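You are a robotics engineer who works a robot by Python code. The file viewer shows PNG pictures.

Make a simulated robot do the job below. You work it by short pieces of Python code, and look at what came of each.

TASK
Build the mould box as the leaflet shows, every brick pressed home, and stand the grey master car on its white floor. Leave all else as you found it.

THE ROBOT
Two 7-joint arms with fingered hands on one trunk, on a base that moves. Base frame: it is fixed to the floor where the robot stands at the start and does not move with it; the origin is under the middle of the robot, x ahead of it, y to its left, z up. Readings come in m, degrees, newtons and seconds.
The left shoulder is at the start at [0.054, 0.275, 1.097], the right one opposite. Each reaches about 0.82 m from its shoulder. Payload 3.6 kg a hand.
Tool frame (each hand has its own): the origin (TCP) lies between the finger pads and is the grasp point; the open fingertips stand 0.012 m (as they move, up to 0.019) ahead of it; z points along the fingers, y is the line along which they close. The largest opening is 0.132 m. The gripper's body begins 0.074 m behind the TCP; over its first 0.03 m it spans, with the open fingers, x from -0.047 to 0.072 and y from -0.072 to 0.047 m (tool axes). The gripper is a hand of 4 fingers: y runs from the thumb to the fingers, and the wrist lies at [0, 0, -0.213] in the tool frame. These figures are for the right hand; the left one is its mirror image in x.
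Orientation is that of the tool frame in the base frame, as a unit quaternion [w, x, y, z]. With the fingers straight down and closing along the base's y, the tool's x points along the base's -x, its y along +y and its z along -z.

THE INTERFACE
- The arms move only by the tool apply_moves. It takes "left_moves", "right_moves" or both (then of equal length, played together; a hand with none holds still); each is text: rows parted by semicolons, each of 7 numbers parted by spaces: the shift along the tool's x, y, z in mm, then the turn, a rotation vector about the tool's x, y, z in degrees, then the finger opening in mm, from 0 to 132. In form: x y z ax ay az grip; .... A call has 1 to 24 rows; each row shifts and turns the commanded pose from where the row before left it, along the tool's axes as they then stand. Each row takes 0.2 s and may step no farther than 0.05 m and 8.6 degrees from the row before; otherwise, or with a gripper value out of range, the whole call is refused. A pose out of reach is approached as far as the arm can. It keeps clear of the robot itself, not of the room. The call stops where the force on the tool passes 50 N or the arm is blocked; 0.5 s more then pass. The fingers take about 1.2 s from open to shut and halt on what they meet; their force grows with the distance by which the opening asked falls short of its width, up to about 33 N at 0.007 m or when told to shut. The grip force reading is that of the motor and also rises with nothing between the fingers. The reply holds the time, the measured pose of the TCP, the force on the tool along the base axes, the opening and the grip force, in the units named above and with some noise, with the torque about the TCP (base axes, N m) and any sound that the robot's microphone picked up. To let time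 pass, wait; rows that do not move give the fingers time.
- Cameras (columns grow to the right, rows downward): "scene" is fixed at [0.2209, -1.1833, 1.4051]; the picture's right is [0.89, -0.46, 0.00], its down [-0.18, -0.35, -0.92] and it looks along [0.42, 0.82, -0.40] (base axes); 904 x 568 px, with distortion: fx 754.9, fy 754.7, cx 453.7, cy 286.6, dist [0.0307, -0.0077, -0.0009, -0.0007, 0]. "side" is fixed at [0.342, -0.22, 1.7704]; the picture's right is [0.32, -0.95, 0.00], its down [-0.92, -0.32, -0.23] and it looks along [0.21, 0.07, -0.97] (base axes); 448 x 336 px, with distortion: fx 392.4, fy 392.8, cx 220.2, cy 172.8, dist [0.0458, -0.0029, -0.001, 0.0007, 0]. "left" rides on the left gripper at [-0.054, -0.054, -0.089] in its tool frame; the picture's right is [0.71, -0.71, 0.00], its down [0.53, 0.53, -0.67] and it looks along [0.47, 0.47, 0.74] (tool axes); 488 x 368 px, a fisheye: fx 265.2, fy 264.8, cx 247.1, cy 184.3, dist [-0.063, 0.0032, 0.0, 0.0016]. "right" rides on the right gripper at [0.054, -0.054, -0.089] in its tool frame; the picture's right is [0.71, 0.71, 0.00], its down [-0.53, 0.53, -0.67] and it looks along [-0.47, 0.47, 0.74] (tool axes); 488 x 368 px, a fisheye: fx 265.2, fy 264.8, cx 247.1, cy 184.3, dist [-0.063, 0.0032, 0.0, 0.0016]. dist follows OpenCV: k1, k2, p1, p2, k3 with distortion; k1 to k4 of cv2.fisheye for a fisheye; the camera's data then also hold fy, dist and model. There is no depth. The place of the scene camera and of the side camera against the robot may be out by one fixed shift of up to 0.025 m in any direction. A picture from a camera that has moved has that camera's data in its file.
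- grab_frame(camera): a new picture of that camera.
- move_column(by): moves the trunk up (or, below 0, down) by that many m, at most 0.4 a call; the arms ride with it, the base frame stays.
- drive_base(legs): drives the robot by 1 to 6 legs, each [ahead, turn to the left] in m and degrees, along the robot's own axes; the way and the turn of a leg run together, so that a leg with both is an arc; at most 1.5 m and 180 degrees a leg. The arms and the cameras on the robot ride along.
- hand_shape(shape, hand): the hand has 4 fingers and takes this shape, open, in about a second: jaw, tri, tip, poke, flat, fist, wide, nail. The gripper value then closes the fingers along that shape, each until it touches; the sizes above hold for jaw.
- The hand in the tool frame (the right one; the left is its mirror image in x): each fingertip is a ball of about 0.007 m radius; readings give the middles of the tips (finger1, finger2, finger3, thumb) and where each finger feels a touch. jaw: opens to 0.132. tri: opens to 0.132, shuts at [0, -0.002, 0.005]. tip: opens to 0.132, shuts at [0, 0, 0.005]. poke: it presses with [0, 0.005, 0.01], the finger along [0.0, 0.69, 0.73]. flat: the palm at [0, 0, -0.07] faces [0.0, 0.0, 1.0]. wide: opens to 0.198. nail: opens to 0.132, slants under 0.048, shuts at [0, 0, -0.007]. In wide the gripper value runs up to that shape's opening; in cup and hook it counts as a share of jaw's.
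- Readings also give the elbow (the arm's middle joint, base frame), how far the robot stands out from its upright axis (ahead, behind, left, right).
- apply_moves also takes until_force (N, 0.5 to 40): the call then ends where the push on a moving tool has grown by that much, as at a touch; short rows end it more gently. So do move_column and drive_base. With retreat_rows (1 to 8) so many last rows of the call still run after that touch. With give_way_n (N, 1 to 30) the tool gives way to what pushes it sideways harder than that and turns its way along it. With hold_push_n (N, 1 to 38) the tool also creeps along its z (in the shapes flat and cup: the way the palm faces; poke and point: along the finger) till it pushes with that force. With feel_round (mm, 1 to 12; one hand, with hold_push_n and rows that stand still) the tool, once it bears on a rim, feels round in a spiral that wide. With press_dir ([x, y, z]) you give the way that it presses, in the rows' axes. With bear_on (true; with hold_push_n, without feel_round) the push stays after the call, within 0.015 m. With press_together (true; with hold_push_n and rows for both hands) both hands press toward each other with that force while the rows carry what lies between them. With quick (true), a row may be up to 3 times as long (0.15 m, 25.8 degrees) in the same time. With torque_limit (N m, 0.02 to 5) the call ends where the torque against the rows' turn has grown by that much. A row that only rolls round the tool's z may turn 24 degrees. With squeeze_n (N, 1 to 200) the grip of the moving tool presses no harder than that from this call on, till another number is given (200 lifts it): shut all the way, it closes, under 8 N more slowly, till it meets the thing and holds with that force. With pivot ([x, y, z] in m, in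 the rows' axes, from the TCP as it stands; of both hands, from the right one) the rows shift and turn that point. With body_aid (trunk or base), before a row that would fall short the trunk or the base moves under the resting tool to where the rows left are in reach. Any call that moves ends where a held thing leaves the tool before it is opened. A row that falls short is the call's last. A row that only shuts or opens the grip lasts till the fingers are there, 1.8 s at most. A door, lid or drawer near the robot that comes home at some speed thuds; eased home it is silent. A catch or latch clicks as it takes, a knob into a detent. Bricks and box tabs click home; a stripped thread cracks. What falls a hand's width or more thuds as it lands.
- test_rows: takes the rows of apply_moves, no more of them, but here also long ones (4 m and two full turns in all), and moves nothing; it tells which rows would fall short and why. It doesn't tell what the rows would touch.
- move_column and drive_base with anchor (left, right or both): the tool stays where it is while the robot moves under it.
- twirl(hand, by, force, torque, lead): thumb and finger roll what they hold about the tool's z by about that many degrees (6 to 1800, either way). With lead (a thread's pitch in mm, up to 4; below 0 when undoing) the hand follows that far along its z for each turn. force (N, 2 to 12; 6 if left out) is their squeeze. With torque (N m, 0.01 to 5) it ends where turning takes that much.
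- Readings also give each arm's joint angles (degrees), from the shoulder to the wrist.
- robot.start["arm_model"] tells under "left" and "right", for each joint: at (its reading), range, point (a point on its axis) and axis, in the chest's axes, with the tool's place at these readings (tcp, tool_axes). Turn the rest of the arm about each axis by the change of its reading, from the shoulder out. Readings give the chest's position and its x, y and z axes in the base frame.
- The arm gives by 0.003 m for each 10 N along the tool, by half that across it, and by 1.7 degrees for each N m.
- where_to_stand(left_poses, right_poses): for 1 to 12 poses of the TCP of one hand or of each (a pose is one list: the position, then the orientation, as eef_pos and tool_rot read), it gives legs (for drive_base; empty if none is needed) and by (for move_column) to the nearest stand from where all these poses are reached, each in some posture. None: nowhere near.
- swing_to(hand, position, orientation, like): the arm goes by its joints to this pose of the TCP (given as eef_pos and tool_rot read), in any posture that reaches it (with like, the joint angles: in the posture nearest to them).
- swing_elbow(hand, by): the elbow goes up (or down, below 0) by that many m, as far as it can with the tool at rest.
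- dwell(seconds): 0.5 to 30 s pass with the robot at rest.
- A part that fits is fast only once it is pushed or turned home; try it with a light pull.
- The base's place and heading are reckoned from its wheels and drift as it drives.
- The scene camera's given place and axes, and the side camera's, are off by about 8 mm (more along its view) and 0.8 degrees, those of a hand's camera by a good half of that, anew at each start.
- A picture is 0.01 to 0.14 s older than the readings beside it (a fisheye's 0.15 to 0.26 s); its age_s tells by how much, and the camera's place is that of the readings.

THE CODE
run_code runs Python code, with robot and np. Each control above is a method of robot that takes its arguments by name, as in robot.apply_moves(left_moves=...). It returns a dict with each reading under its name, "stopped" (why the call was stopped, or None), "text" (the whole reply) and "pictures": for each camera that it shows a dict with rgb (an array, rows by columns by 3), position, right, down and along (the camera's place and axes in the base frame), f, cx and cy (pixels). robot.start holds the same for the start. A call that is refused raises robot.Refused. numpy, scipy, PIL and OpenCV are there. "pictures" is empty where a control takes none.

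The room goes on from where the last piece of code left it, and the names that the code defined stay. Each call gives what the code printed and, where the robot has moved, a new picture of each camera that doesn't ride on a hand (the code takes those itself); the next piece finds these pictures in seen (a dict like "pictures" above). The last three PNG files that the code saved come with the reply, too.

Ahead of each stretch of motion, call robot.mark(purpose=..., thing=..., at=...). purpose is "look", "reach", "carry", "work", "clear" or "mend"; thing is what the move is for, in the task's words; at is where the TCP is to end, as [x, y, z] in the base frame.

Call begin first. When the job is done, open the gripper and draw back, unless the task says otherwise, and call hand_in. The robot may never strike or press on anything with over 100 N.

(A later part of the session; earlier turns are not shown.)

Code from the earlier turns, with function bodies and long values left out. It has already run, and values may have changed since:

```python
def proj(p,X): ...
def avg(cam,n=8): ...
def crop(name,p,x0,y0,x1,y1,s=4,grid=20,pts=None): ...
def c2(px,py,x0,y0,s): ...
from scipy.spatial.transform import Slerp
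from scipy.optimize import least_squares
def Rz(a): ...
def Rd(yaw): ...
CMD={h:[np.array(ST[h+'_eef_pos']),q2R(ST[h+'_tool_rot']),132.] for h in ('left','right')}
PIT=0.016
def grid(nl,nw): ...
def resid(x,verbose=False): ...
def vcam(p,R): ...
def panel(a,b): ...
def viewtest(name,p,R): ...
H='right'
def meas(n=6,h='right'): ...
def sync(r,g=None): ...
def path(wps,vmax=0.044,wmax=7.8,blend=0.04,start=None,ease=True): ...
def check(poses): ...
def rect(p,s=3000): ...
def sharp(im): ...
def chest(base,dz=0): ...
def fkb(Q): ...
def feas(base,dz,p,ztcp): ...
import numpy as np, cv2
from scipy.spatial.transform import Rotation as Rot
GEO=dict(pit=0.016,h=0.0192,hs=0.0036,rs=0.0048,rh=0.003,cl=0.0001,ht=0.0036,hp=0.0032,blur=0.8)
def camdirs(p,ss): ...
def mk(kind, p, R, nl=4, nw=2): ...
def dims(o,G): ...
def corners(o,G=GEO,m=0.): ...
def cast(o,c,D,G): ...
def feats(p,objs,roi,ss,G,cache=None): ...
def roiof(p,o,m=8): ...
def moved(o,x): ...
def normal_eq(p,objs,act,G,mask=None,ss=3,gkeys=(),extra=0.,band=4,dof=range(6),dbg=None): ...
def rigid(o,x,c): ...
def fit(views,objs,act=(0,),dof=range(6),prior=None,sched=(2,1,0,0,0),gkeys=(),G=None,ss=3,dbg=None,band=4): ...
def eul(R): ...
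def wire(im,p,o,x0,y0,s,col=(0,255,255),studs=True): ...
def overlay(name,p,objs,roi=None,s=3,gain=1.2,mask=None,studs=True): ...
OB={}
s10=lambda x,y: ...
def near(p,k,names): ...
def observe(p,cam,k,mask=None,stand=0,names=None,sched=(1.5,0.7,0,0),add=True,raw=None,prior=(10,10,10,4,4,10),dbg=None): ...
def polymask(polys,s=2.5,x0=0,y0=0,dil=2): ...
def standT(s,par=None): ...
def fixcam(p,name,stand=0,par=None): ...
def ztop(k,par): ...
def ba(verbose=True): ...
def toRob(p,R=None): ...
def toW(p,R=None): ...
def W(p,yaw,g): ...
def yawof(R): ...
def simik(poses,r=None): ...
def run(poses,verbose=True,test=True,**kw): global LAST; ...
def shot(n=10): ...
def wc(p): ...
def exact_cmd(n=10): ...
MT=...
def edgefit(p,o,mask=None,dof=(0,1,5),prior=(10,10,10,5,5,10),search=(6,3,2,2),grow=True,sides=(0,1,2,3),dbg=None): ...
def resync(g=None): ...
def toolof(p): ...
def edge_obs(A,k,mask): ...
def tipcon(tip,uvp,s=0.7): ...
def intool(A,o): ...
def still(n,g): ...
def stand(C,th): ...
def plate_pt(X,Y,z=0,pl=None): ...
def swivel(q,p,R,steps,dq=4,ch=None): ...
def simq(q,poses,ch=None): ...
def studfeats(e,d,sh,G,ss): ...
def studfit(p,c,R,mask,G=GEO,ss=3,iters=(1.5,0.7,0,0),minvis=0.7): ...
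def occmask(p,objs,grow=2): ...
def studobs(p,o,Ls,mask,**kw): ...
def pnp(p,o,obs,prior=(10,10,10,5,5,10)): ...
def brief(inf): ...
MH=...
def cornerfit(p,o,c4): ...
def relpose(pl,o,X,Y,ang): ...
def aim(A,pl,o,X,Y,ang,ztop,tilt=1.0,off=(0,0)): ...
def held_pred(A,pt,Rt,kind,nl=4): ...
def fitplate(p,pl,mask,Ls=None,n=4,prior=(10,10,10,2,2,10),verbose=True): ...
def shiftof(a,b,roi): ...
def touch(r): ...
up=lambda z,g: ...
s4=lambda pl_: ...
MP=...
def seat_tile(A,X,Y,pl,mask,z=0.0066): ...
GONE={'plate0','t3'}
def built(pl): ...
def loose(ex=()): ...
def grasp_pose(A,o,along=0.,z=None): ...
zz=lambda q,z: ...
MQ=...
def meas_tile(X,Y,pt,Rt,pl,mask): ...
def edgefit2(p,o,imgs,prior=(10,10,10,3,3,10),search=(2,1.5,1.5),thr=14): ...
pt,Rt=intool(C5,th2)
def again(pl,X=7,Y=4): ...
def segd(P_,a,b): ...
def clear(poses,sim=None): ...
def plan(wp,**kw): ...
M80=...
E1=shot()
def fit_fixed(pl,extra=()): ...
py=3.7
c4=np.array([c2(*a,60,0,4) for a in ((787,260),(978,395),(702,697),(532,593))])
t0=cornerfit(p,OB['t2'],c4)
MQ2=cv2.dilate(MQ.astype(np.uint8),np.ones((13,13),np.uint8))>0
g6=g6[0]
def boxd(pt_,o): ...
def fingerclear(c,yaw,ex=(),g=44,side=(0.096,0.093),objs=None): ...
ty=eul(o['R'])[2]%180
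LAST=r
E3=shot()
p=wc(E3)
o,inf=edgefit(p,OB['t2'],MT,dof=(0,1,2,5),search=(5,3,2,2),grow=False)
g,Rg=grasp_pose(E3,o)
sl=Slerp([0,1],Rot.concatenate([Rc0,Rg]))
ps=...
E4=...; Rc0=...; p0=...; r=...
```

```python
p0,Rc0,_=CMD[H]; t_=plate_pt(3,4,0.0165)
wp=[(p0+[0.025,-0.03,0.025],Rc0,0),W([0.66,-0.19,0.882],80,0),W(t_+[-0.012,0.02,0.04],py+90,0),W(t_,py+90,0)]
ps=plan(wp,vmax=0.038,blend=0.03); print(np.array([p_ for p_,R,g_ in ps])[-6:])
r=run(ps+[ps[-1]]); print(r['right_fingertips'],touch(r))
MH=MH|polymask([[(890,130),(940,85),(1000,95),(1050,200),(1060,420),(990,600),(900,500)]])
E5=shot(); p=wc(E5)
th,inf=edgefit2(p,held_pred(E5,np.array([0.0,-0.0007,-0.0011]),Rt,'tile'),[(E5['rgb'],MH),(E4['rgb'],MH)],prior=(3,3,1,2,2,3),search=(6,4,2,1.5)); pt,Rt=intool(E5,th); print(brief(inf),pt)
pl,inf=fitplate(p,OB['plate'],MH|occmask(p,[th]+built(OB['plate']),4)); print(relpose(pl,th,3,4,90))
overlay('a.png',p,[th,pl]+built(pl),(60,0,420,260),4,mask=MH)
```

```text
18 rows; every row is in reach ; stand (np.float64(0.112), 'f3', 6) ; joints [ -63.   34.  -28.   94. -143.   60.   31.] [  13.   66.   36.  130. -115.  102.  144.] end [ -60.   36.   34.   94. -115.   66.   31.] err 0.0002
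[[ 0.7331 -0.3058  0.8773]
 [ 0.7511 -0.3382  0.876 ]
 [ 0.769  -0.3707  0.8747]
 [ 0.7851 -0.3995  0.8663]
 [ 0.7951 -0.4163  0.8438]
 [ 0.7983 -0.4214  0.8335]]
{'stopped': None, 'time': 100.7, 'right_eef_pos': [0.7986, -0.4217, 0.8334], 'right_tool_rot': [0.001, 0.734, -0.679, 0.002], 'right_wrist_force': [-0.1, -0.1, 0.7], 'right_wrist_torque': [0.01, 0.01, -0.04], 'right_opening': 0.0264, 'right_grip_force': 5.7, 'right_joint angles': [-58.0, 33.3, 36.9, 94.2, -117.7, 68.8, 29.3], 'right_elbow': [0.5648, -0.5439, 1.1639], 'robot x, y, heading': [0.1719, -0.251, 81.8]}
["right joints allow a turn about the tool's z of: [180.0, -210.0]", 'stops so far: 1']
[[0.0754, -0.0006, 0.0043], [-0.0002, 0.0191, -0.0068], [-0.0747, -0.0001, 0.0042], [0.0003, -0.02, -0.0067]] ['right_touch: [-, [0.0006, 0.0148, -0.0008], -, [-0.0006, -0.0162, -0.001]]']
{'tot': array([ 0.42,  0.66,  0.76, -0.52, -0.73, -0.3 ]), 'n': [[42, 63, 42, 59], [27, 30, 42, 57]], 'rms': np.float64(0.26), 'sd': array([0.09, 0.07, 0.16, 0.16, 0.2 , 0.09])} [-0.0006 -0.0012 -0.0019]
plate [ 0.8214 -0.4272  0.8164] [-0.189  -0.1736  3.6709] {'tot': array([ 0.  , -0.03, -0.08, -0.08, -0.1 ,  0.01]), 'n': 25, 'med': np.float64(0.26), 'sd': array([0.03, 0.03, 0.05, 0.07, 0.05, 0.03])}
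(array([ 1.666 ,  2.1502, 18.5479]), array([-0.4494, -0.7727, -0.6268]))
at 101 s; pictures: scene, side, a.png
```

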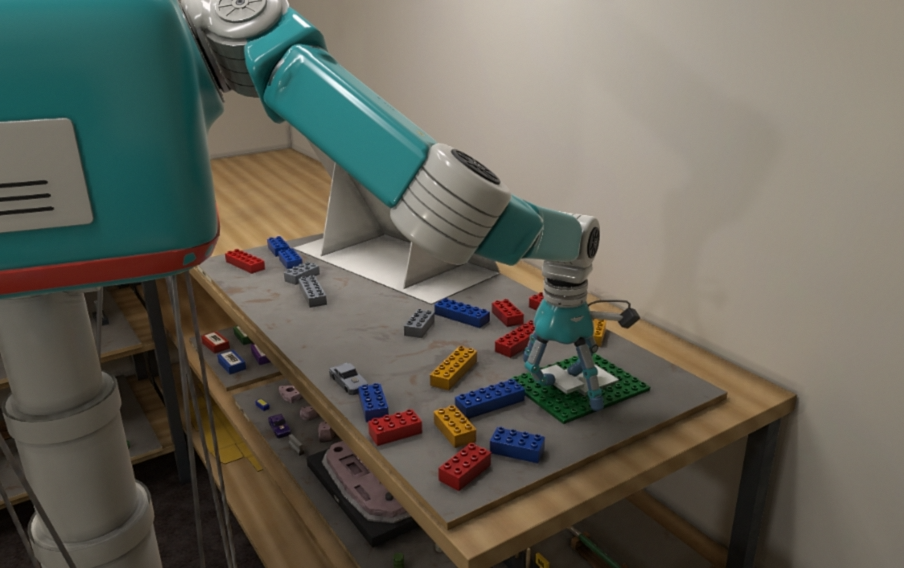

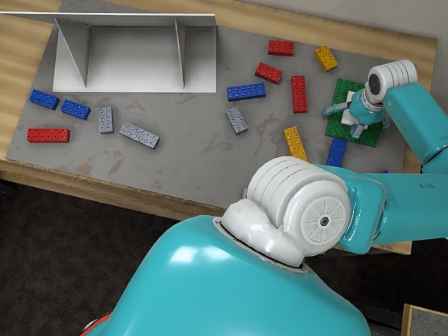

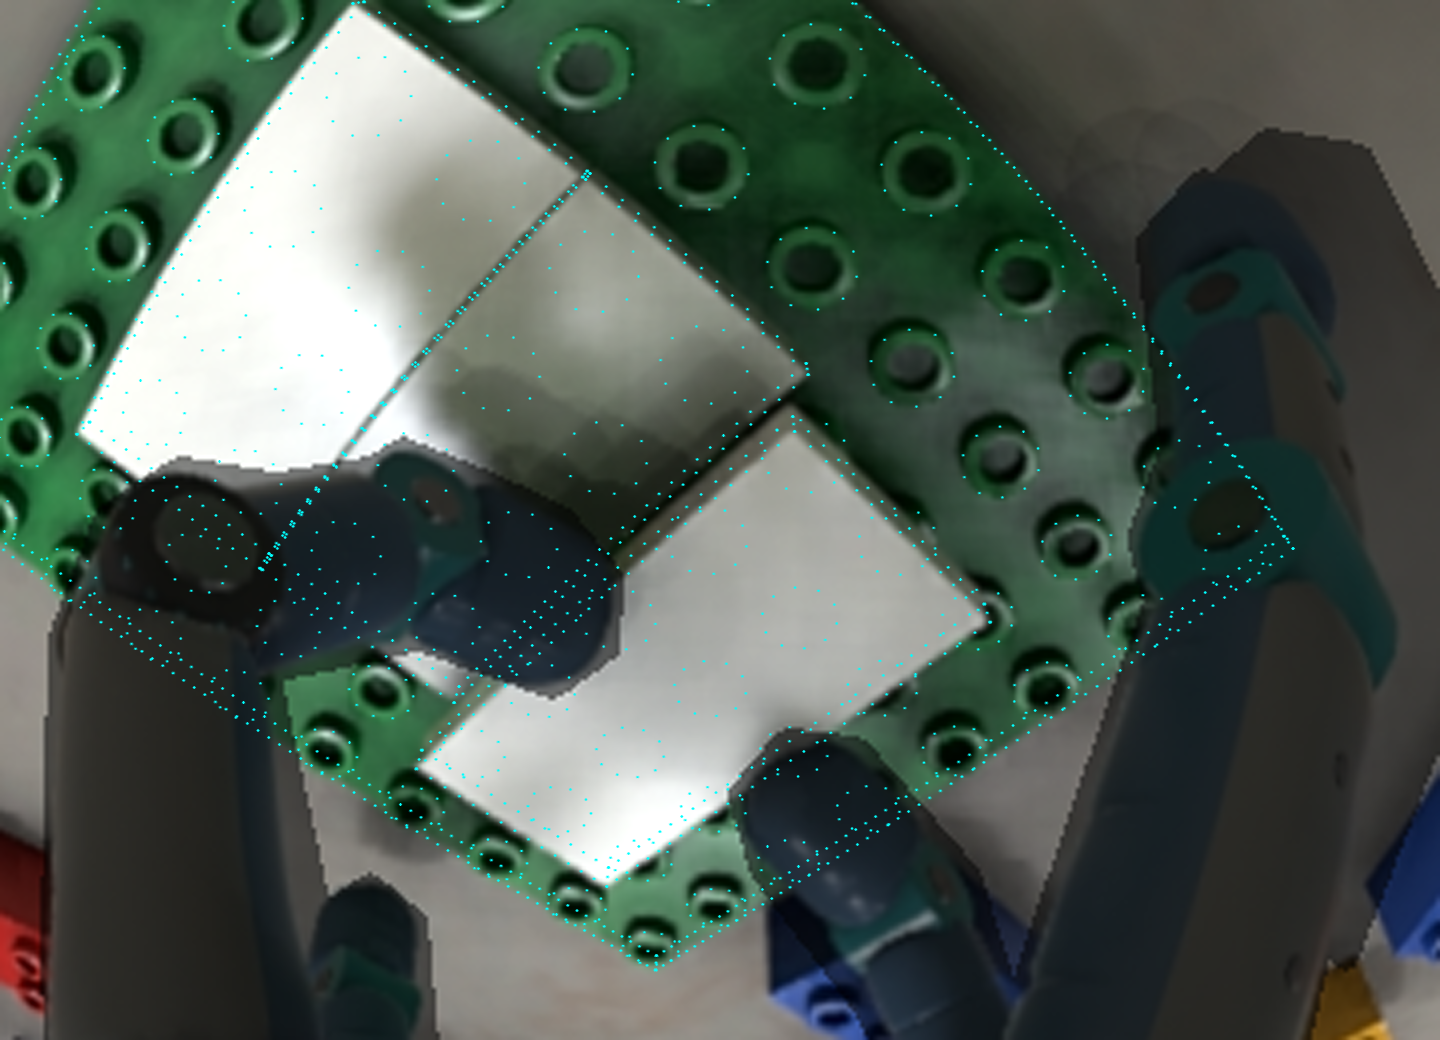

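```python
def tile_rel(pl,X,Y):
    global pt,Rt
    A=shot(8); p=wc(A)
    th,inf=edgefit2(p,held_pred(A,pt,Rt,'tile'),[(A['rgb'],MH)],prior=(3,3,2,2,2,3),search=(4,2,1.5)); pt,Rt=intool(A,th); print(brief(inf),pt)
    pl,inf=fitplate(p,pl,MH|occmask(p,[th]+built(pl),4)); print('rel',relpose(pl,th,X,Y,90)); return A,pl,th
E5,pl,th=tile_rel(pl,3,4)
p0,Rc0,_=CMD[H]; p1,R1_=aim(E5,pl,th,3,4,90,0.0118,tilt=0.5,off=(-0.0001,-0.00012)); print(p1-p0)
robot.mark(purpose='work',thing='white floor tile',at=[float(v) for v in p1-[0,0,0.005]])
r=run([(zz(p1,p1[2]+0.003),R1_,0),(p1,R1_,0),(p1,R1_,0)],test=False,verbose=False)
E6,pl,th=tile_rel(pl,3,4)
```

```text
{'tot': array([ 0.04,  0.14, -0.2 ,  0.2 ,  0.53,  0.05]), 'n': [[42, 63, 42, 58]], 'rms': np.float64(0.08), 'sd': array([0.11, 0.09, 0.2 , 0.18, 0.24, 0.1 ])} [-0.0007 -0.0012 -0.0017]
plate [ 0.8214 -0.4272  0.8164] [-0.213  -0.2042  3.6667] {'tot': array([ 0.02, -0.  , -0.03,  0.07,  0.  ,  0.01]), 'n': 25, 'med': np.float64(0.24), 'sd': array([0.03, 0.03, 0.05, 0.07, 0.05, 0.03])}
rel (array([ 1.7298,  2.2749, 18.3721]), array([-0.1936, -0.2267, -0.5747]))
[-0.0016 -0.0025 -0.0066]
{'tot': array([-0.03, -0.04,  0.07, -0.28,  0.04,  0.12]), 'n': [[42, 64, 42, 58]], 'rms': np.float64(0.07), 'sd': array([0.11, 0.09, 0.19, 0.18, 0.24, 0.1 ])} [-0.0007 -0.0012 -0.0017]
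plate [ 0.8207 -0.4268  0.8156] [-0.146  -0.1503  3.6866] {'tot': array([-0.  ,  0.01, -0.07,  0.04,  0.05,  0.02]), 'n': 27, 'med': np.float64(0.21), 'sd': array([0.03, 0.03, 0.05, 0.06, 0.04, 0.03])}
rel (array([ 0.7285,  1.1026, 12.291 ]), array([-0.0249, -0.4743,  0.0906]))
at 102 s; pictures: scene, side
```

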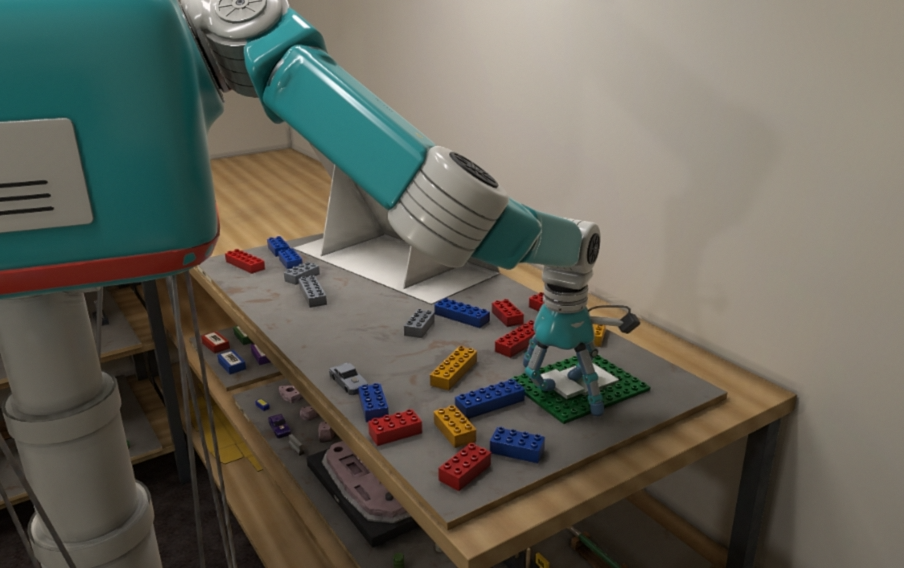

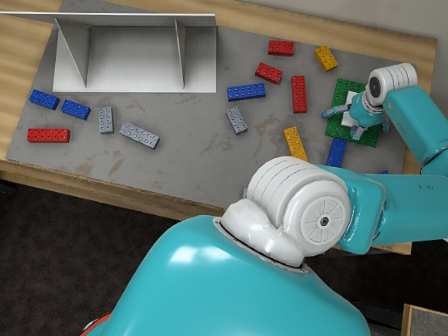

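```python
p0,Rc0,_=CMD[H]; p1,R1_=aim(E6,pl,th,3,4,90,0.0108,tilt=0,off=(0.0,0.0001)); print(p1-p0)
r=run([(p1,R1_,0)]*2,test=False,verbose=False)
E7,pl,th=tile_rel(pl,3,4)
d,rv=relpose(pl,th,3,4,90)
if np.hypot(d[0],d[1])<0.8:
    r=run(still(4,0),hold_push_n=4,test=False,verbose=False); print(r.get('right_mean force'),touch(r)); resync()
    E8,pl,th=tile_rel(pl,3,4)
```

```text
[-0.0007 -0.0011 -0.0015]
{'tot': array([ 2.49,  0.14,  1.56, -0.93,  4.4 , -2.75]), 'n': [[42, 9, 42, 2]], 'rms': np.float64(0.22), 'sd': array([0.35, 0.22, 0.5 , 0.5 , 0.52, 0.34])} [-0.0007 -0.0037 -0.0033]
plate [ 0.8234 -0.4266  0.8153] [-0.2207  0.6135  2.3973] {'tot': array([ 0.39, -0.08,  0.05, -0.02,  0.27,  0.16]), 'n': 27, 'med': np.float64(1.02), 'sd': array([0.08, 0.08, 0.1 , 0.11, 0.08, 0.06])}
rel (array([-1.0347, -1.0161, 13.3529]), array([-0.78  ,  3.1141, -1.3909]))
at 103 s; pictures: scene, side
```

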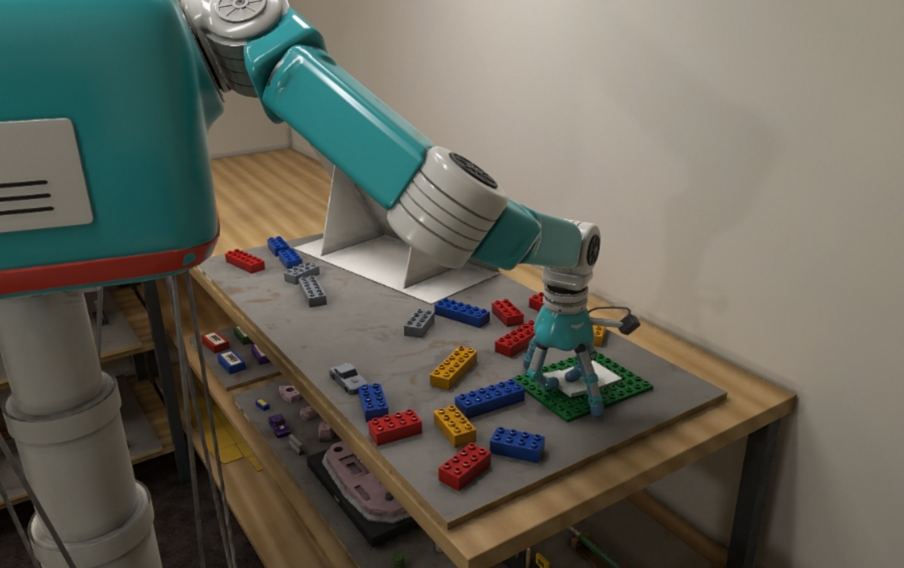

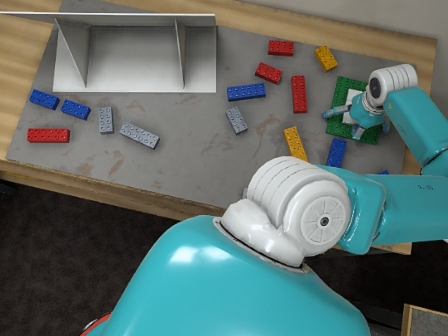

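```python
print(LAST['text'])
E7=shot(8); crop('a.png',E7,60,0,420,260,4,grid=0)
S5=avg('scene',6); crop('b.png',S5,500,330,670,430,7,grid=0)
```

```text
time: 102.4
left_eef_pos: [0.2678, 0.1567, 1.2304]
left_tool_rot: [0.0, -0.655, 0.755, -0.001]
left_wrist_force: [0.1, 0.7, 0.5]
left_wrist_torque: [0.01, 0.0, -0.01]
left_opening: 0.1318
left_grip_force: 0.0
left_shape: jaw
left_fingertips: [[-0.0726, -0.0001, 0.0047], [0.0002, 0.0725, 0.0049], [0.073, -0.0001, 0.0048], [0.0006, -0.0722, 0.0054]]
left_joint angles: [105.7, 20.7, -69.5, 77.2, -75.2, 96.8, -10.2]
left_elbow: [-0.0149, 0.1199, 1.4016]
right_eef_pos: [0.7969, -0.4239, 0.8272]
right_tool_rot: [-0.002, 0.736, -0.677, 0.0]
right_wrist_force: [-1.2, 0.4, 1.3]
right_wrist_torque: [0.03, -0.02, 0.01]
right_opening: 0.0257
right_grip_force: 5.9
right_shape: nail
right_fingertips: [[0.0754, -0.0006, 0.0043], [0.0002, 0.0178, -0.0082], [-0.0747, -0.0001, 0.0042], [0.0003, -0.0196, -0.0089]]
right_touch: [-, [0.0011, 0.0138, -0.001], -, [-0.0006, -0.0169, -0.0016]]
right_joint angles: [-57.8, 32.6, 36.4, 93.1, -117.8, 67.4, 27.7]
right_elbow: [0.5617, -0.5442, 1.1632]
right joints allow a turn about the tool's z of: [180.0, -200.0]
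trunk travel left (down, up): [-0.569, 0.107]
robot x, y, heading: [0.1719, -0.251, 81.8]
stands out: [0.498, 0.305, 0.343, 0.733]
chest position: [0.1725, -0.2509, 1.2911]
chest axes: [[0.1427, 0.9898, -0.0032], [-0.9898, 0.1427, 0.0], [0.0005, 0.0031, 1.0]]
stops so far: 1
at 103 s; pictures: a.png, b.png
```

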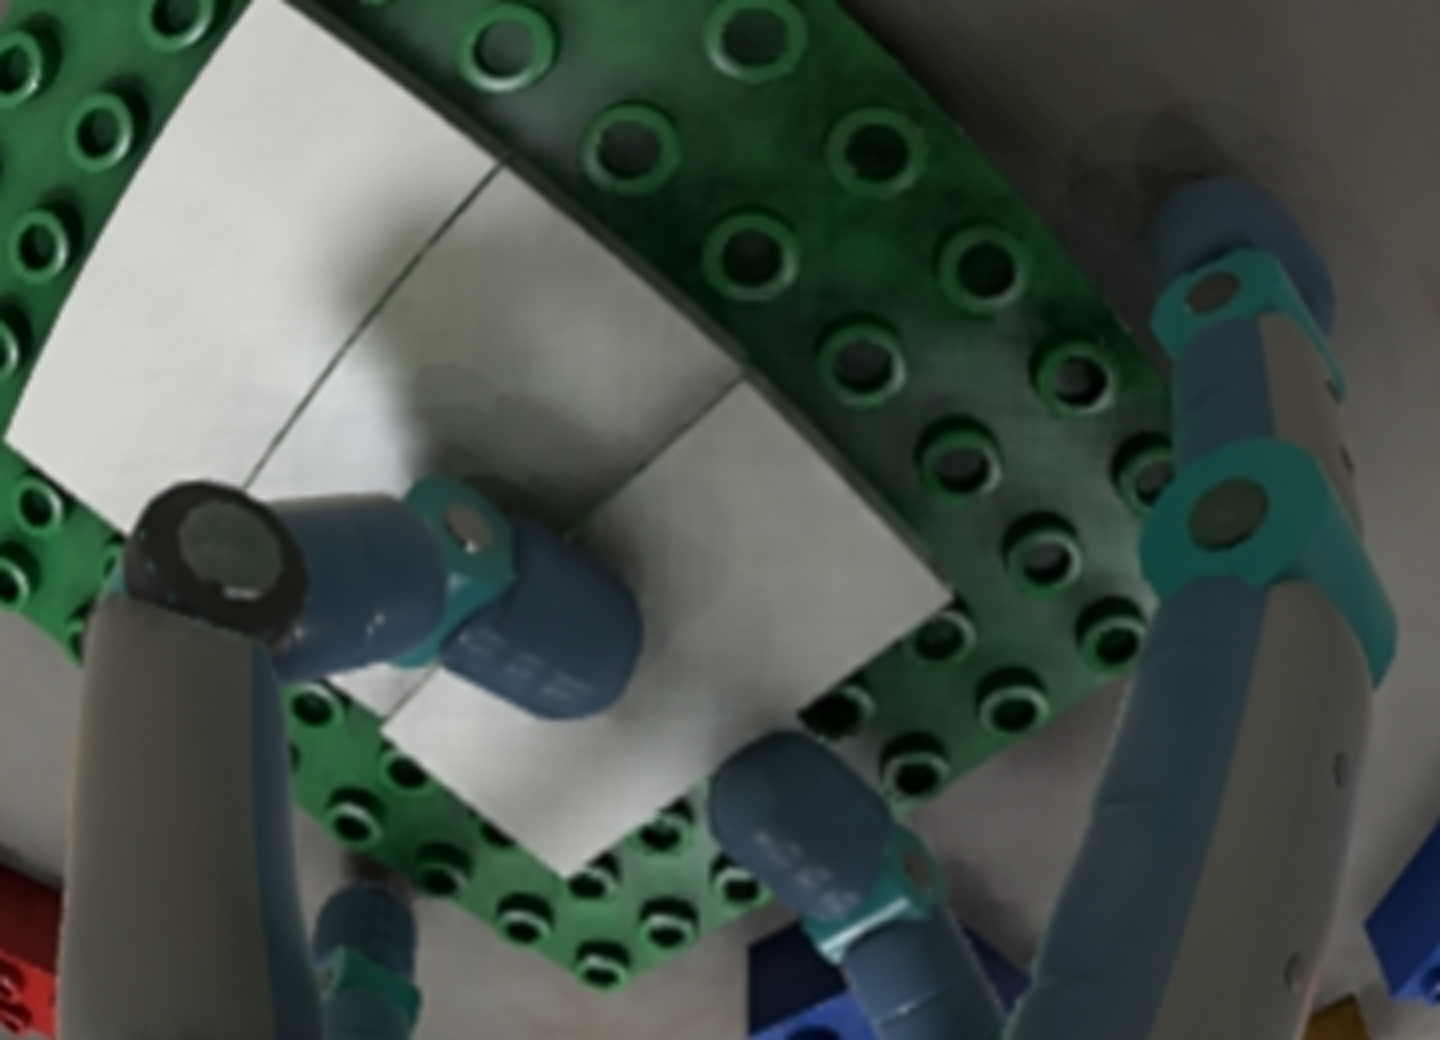

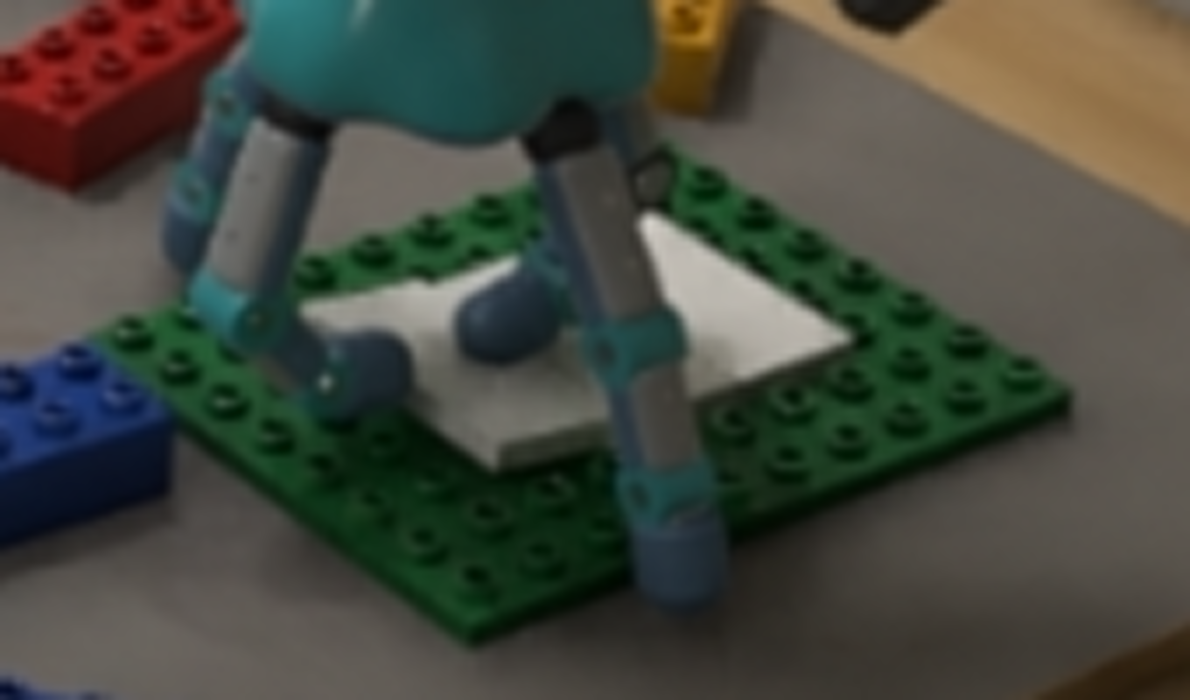

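```python
r=robot.dwell(seconds=0.5); LAST=r; print(r['right_opening'],r['right_grip_force'],r['right_fingertips'],touch(r),r.get('right_mean force'),r.get('heard'))
E8=shot(8); p=wc(E8)
MP2=MP|MH
def ptsfit(p,o,L,q,prior=(30,30,2,1,1,10)):
    s=least_squares(lambda x:np.r_[(proj(p,(lambda o2:o2['R'].apply(L)+o2['p'])(moved(o,x)))-q).ravel(),x/np.array(prior)],np.zeros(6)); return moved(o,s.x),np.round(s.fun[:-6],1)
SP=lambda X,Y,z=GEO['hs']:[(X-5)*PIT,(Y-4)*PIT,z]
q=np.array([c2(*a,60,0,4) for a in ((603,965),(862,368),(985,268),(878,155),(1110,640))])
pl0=dict(OB['plate']); 
Ls=np.array([SP(.5,7.5),SP(3.5,1.5),SP(3.5,.5),SP(4.5,.5),SP(.5,.5)])
G_=grid(10,8)+[0,0,GEO['hs']]
best=None
for dx in np.arange(0,0.012,0.002):
    o=moved(pl0,[dx*1e3,0,0,0,0,0]); pp=proj(p,o['R'].apply(G_)+o['p']); D_=np.linalg.norm(pp[:,None]-q[None],axis=2); c=D_.min(0).sum()
    if best is None or c<best[0]: best=(c,dx,D_.argmin(0),o)
print(best[:2],G_[best[2]]/PIT+[5,4,0]); pl,e=ptsfit(p,best[3],G_[best[2]],q); print(pl['p'],e)
g3=mk('tile',plate_pt(3,4,0.0095,pl),pl['R']*Rz(90))
pl,inf=fitplate(p,pl,MP2|occmask(p,[g3]+built(pl),4))
c4=np.array([c2(*a,60,0,4) for a in ((745,379),(953,596),(566,876),(384,733))])
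t0=cornerfit(p,g3,c4); th,inf=edgefit2(p,t0,[(E8['rgb'],MP2)],search=(2,1.5)); print(brief(inf),relpose(pl,t0,3,4,90),relpose(pl,th,3,4,90))
overlay('a.png',p,[th,pl]+built(pl),(60,0,420,260),4)
```

```text
0.0154 5.9 [[0.0754, -0.0006, 0.0043], [-0.0002, 0.0098, -0.0097], [-0.0747, -0.0001, 0.0042], [-0.0003, -0.0119, -0.0097]] ['right_touch: [-, [0.0002, 0.0047, -0.0042], -, [-0.0004, -0.0071, -0.0029]]'] [-0.46, -0.07, 0.43] None
(np.float64(11.579463783666775), np.float64(0.006)) [[0.5    7.5    0.2125]
 [3.5    1.5    0.2125]
 [3.5    0.5    0.2125]
 [4.5    0.5    0.2125]
 [0.5    1.5    0.2125]]
[ 0.8255 -0.4263  0.8162] [-0.4  0.2  0.3 -0.7 -0.3  0.7 -0.3  0.1  0.5 -0.1]
plate [ 0.8285 -0.426   0.8172] [-0.1475 -0.208   3.7626] {'tot': array([ 0.16, -0.08,  0.06,  0.01,  0.1 ,  0.12]), 'n': 26, 'med': np.float64(0.24), 'sd': array([0.03, 0.03, 0.05, 0.06, 0.04, 0.03])}
{'tot': array([ 2.11, -0.48,  1.45, -0.9 , -1.18, -0.21]), 'n': [[42, 14, 40, 0]], 'rms': np.float64(0.07), 'sd': array([0.63, 0.37, 0.87, 0.88, 0.67, 0.45])} (array([-2.4769,  0.3209,  9.6273]), array([0.8337, 7.6549, 0.024 ])) (array([-0.3949, -0.3017, 11.0663]), array([-0.1305,  6.5344, -0.2457]))
at 103 s; pictures: scene, side, a.png
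```

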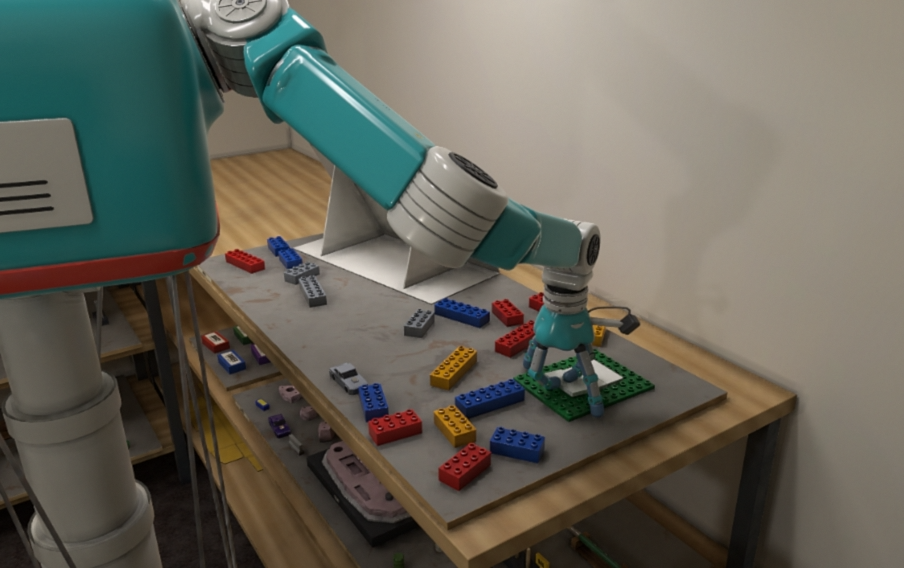

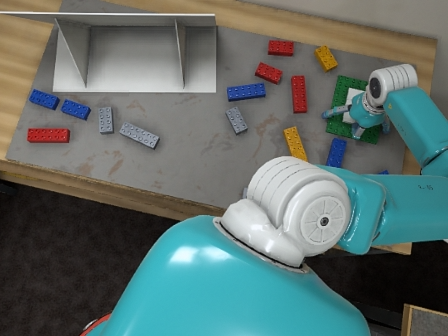

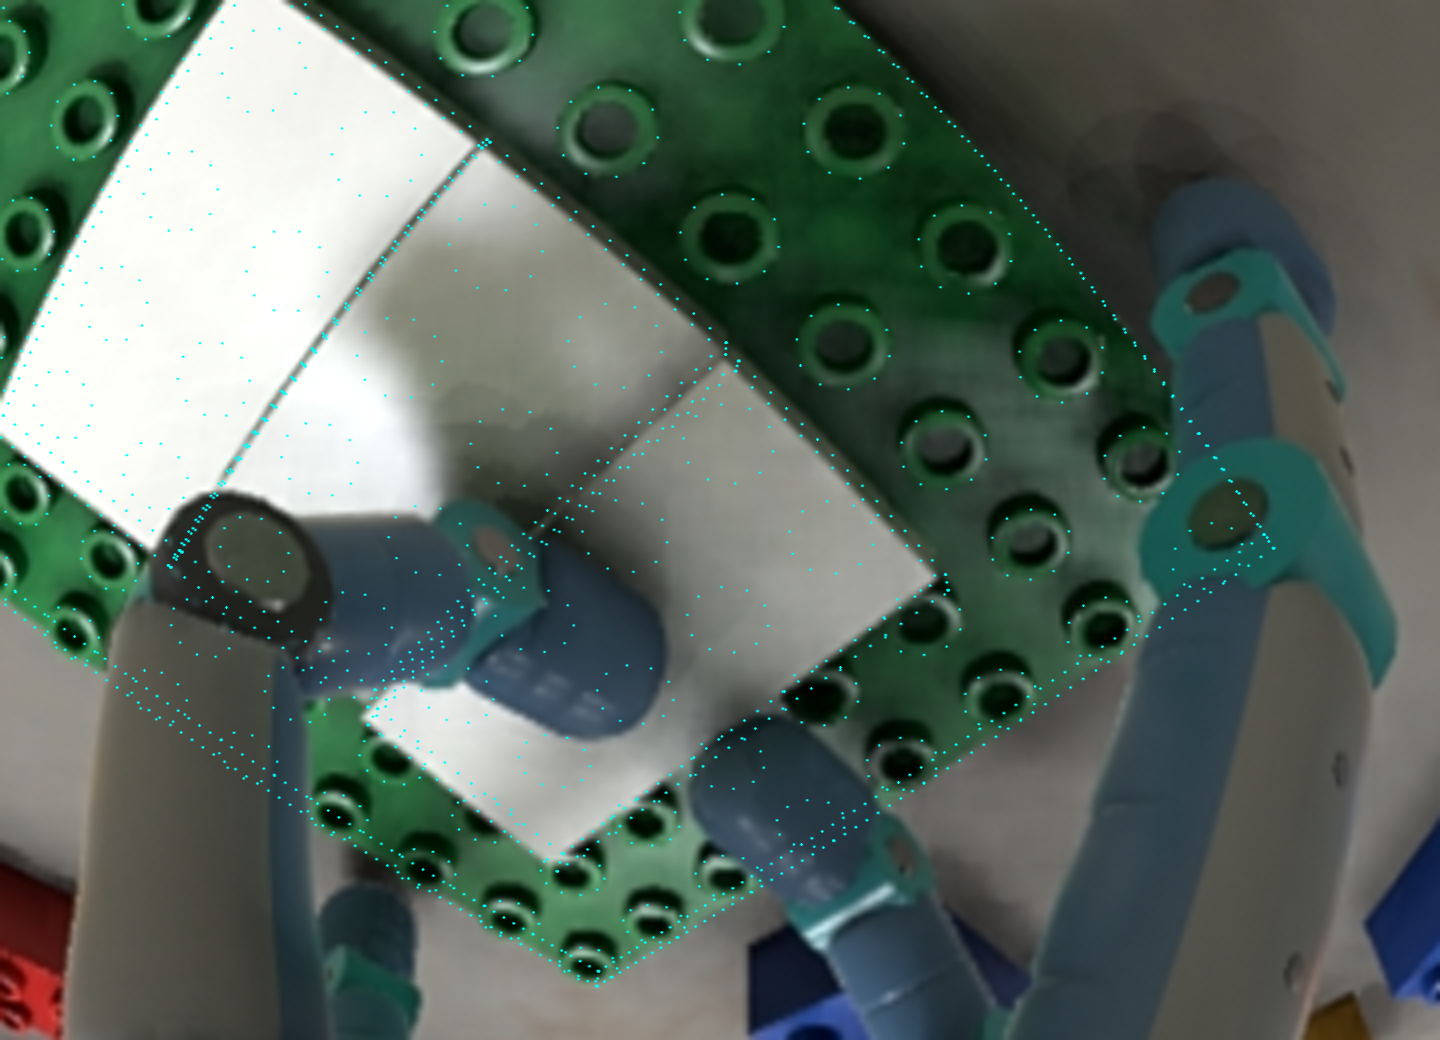

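```python
robot.mark(purpose='mend',thing='white floor tile',at=[float(v) for v in CMD[H][0]])
r=run(still(2,26),test=False); print(r['right_fingertips'],touch(r))
E9=shot(8); p=wc(E9)
g3=mk('tile',plate_pt(3,4,0.0095,pl),pl['R']*Rz(90))
pl,inf=fitplate(p,pl,MP2|occmask(p,[g3]+built(pl),6),n=7); g3=mk('tile',plate_pt(3,4,0.0095,pl),pl['R']*Rz(90))
th,inf=edgefit2(p,g3,[(E9['rgb'],MP2)],prior=(2,2,1,2,2,2),search=(5,3,2,1.5)); print(brief(inf),relpose(pl,th,3,4,90))
overlay('a.png',p,[th,pl],(60,0,420,260),4,studs=True)
```

```text
{'stopped': None, 'time': 104.9, 'right_eef_pos': [0.7962, -0.4246, 0.8275], 'right_tool_rot': [-0.003, 0.737, -0.676, 0.001], 'right_wrist_force': [-0.6, 0.6, 3.5], 'right_wrist_torque': [-0.02, -0.06, -0.01], 'right_opening': 0.027, 'right_grip_force': 0.0, 'right_joint angles': [-57.9, 32.6, 36.5, 93.3, -117.8, 67.4, 27.8], 'right_elbow': [0.5589, -0.5455, 1.165], 'robot x, y, heading': [0.1719, -0.251, 81.8]}
["right joints allow a turn about the tool's z of: [180.0, -200.0]", 'stops so far: 1']
[[0.0937, 0.0001, -0.006], [-0.0006, 0.0192, -0.0077], [-0.0956, -0.0003, -0.0093], [0.0006, -0.0205, -0.0063]] ['right_touch: [-, -, -, [-0.0002, -0.016, -0.0001]]']
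plate [ 0.8309 -0.4277  0.8182] [-0.392   1.2187  3.8561] {'tot': array([ 0.01,  0.  , -0.02,  0.02,  0.01,  0.01]), 'n': 25, 'med': np.float64(0.35), 'sd': array([0.03, 0.04, 0.06, 0.08, 0.06, 0.04])}
{'tot': array([ 0.37, -0.1 , -1.91,  0.29,  0.87, -0.14]), 'n': [[42, 82, 42, 27]], 'rms': np.float64(0.07), 'sd': array([0.08, 0.08, 0.18, 0.17, 0.3 , 0.09])} (array([ 0.4078, -0.1114,  7.5955]), array([ 0.3467,  0.8516, -0.1269]))
at 105 s; pictures: scene, side, a.png
```

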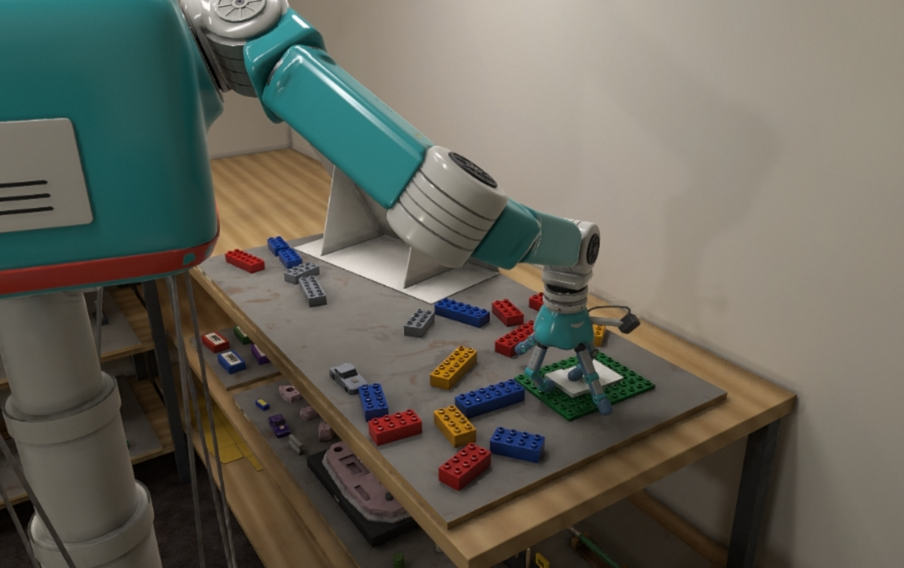

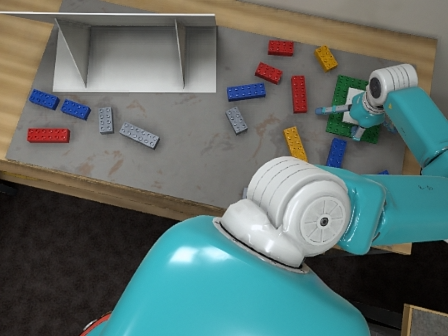

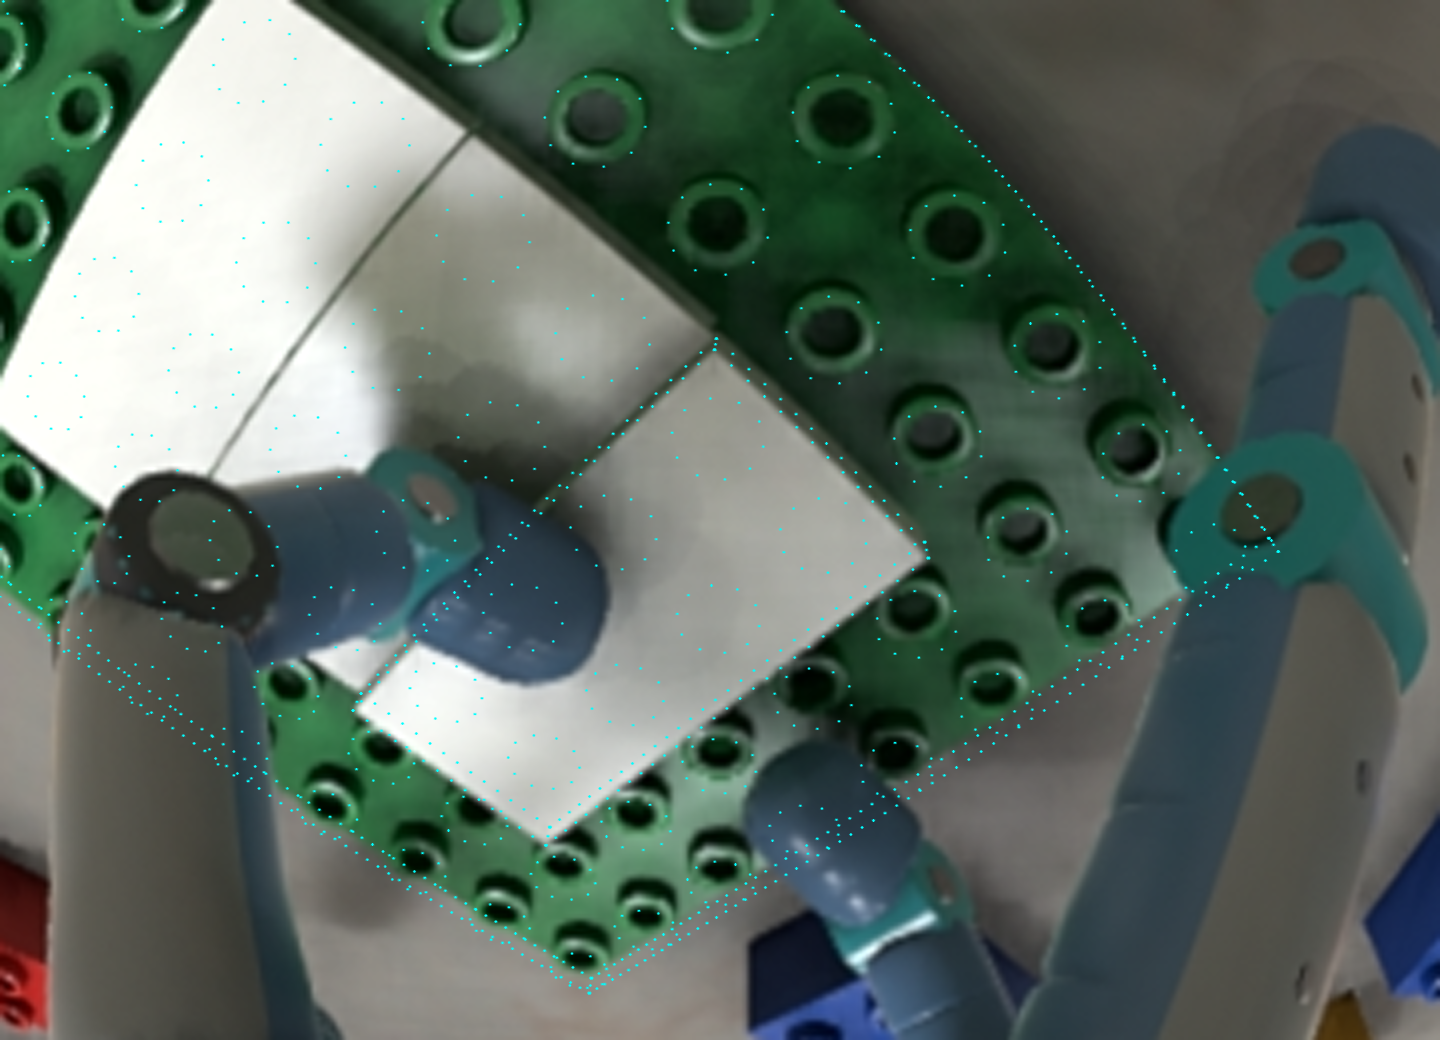

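```python
pl0=dict(pl); pl0['R']=Rz(3.8); pl0['p']=np.array([0.8306,-0.4268,0.8168])
pl,inf=fitplate(p,pl0,MP2|occmask(p,[th]+built(pl0),3),n=5,prior=(5,5,2,.3,.3,3)); print(relpose(pl,th,3,4,90))
overlay('a.png',p,[th,pl],(60,0,420,260),3,studs=True)
```

```text
plate [ 0.8311 -0.4276  0.8166] [-0.1495  0.0202  3.8785] {'tot': array([ 0., -0., -0., -0., -0., -0.]), 'n': 27, 'med': np.float64(0.25), 'sd': array([0.03, 0.03, 0.05, 0.06, 0.05, 0.03])}
(array([ 0.4064, -0.1739,  9.8345]), array([ 0.1033,  2.0498, -0.1491]))
at 105 s; pictures: a.png
```

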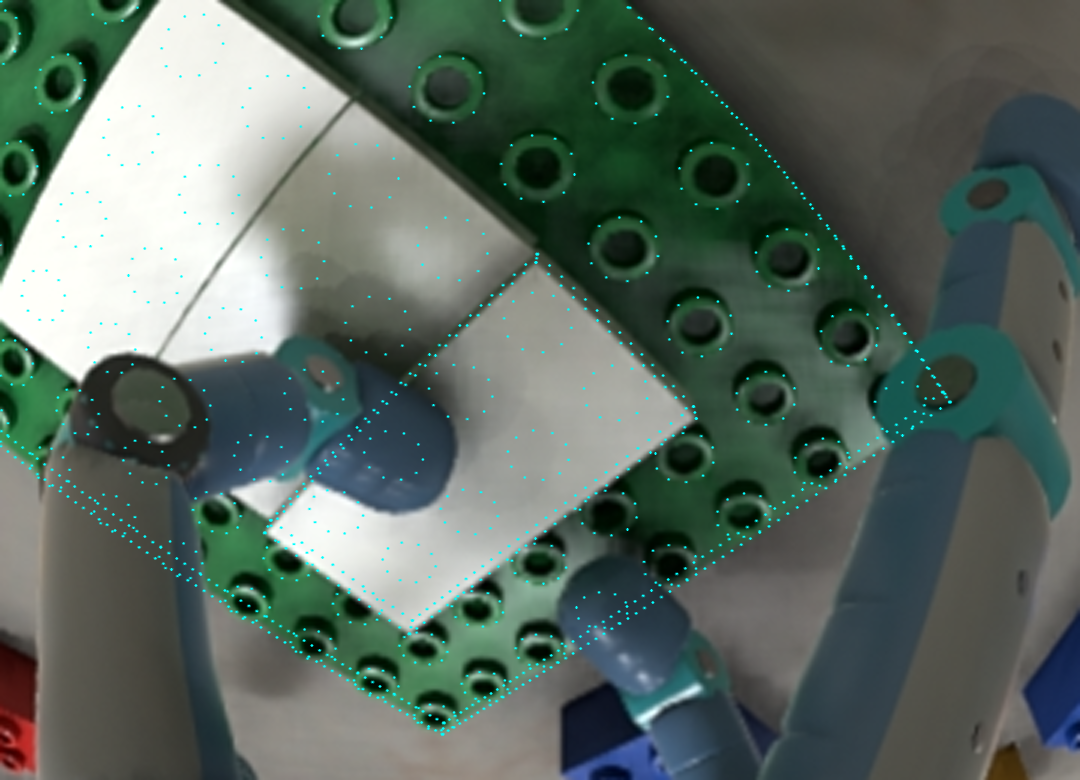

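```python
p0,Rc0,_=CMD[H]; c_=p0+Rc0.apply(intool(E9,th)[0]); Rl=Rd(yawof(Rc0)); print(c_-p0)
robot.mark(purpose='work',thing='white floor tile',at=[float(v) for v in zz(c_,0.822)])
r=run([(zz(p0,0.8315),Rc0,26),(zz((p0+c_)/2,0.833),Rl,10),(zz(c_,0.832),Rl,10),(zz(c_,0.829),Rl,10)],squeeze_n=200,verbose=False); print(r['right_opening'],touch(r))
r=run([(zz(c_,0.8265),Rl,10)]*8,hold_push_n=30,test=False); print(r.get('right_mean force'),r['right_fingertips'],touch(r)); resync(); print(CMD[H][0])
E10=shot(8); crop('a.png',E10,60,0,420,260,3,grid=0)
```

```text
[0.0117 0.0017 0.0001]
0.0094 []
{'stopped': None, 'time': 108.3, 'right_eef_pos': [0.8111, -0.4226, 0.8168], 'right_tool_rot': [-0.002, 0.738, -0.675, 0.005], 'right_wrist_force': [-0.8, -0.4, 30.2], 'right_wrist_torque': [0.02, 0.0, 0.02], 'right_opening': 0.0121, 'right_grip_force': 9.4, 'right_joint angles': [-55.1, 34.4, 35.6, 88.3, -117.6, 66.5, 26.1], 'right_elbow': [0.5781, -0.5341, 1.155], 'robot x, y, heading': [0.1719, -0.251, 81.8]}
["right joints allow a turn about the tool's z of: [180.0, -200.0]", 'heard: click', 'stops so far: 1']
[-0.1, -0.21, 21.63] [[0.0855, 0.0003, 0.0003], [-0.0008, 0.005, -0.0139], [-0.0866, -0.0001, -0.0008], [0.0001, -0.0045, -0.0136]] ['right_touch: [[0.0847, -0.0004, 0.0055], [-0.0005, 0.007, -0.0096], [-0.0867, -0.0003, 0.0052], [0.0002, -0.0038, -0.0089]]']
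[ 0.8081 -0.4235  0.8041]
at 108 s; pictures: scene, side, a.png
```

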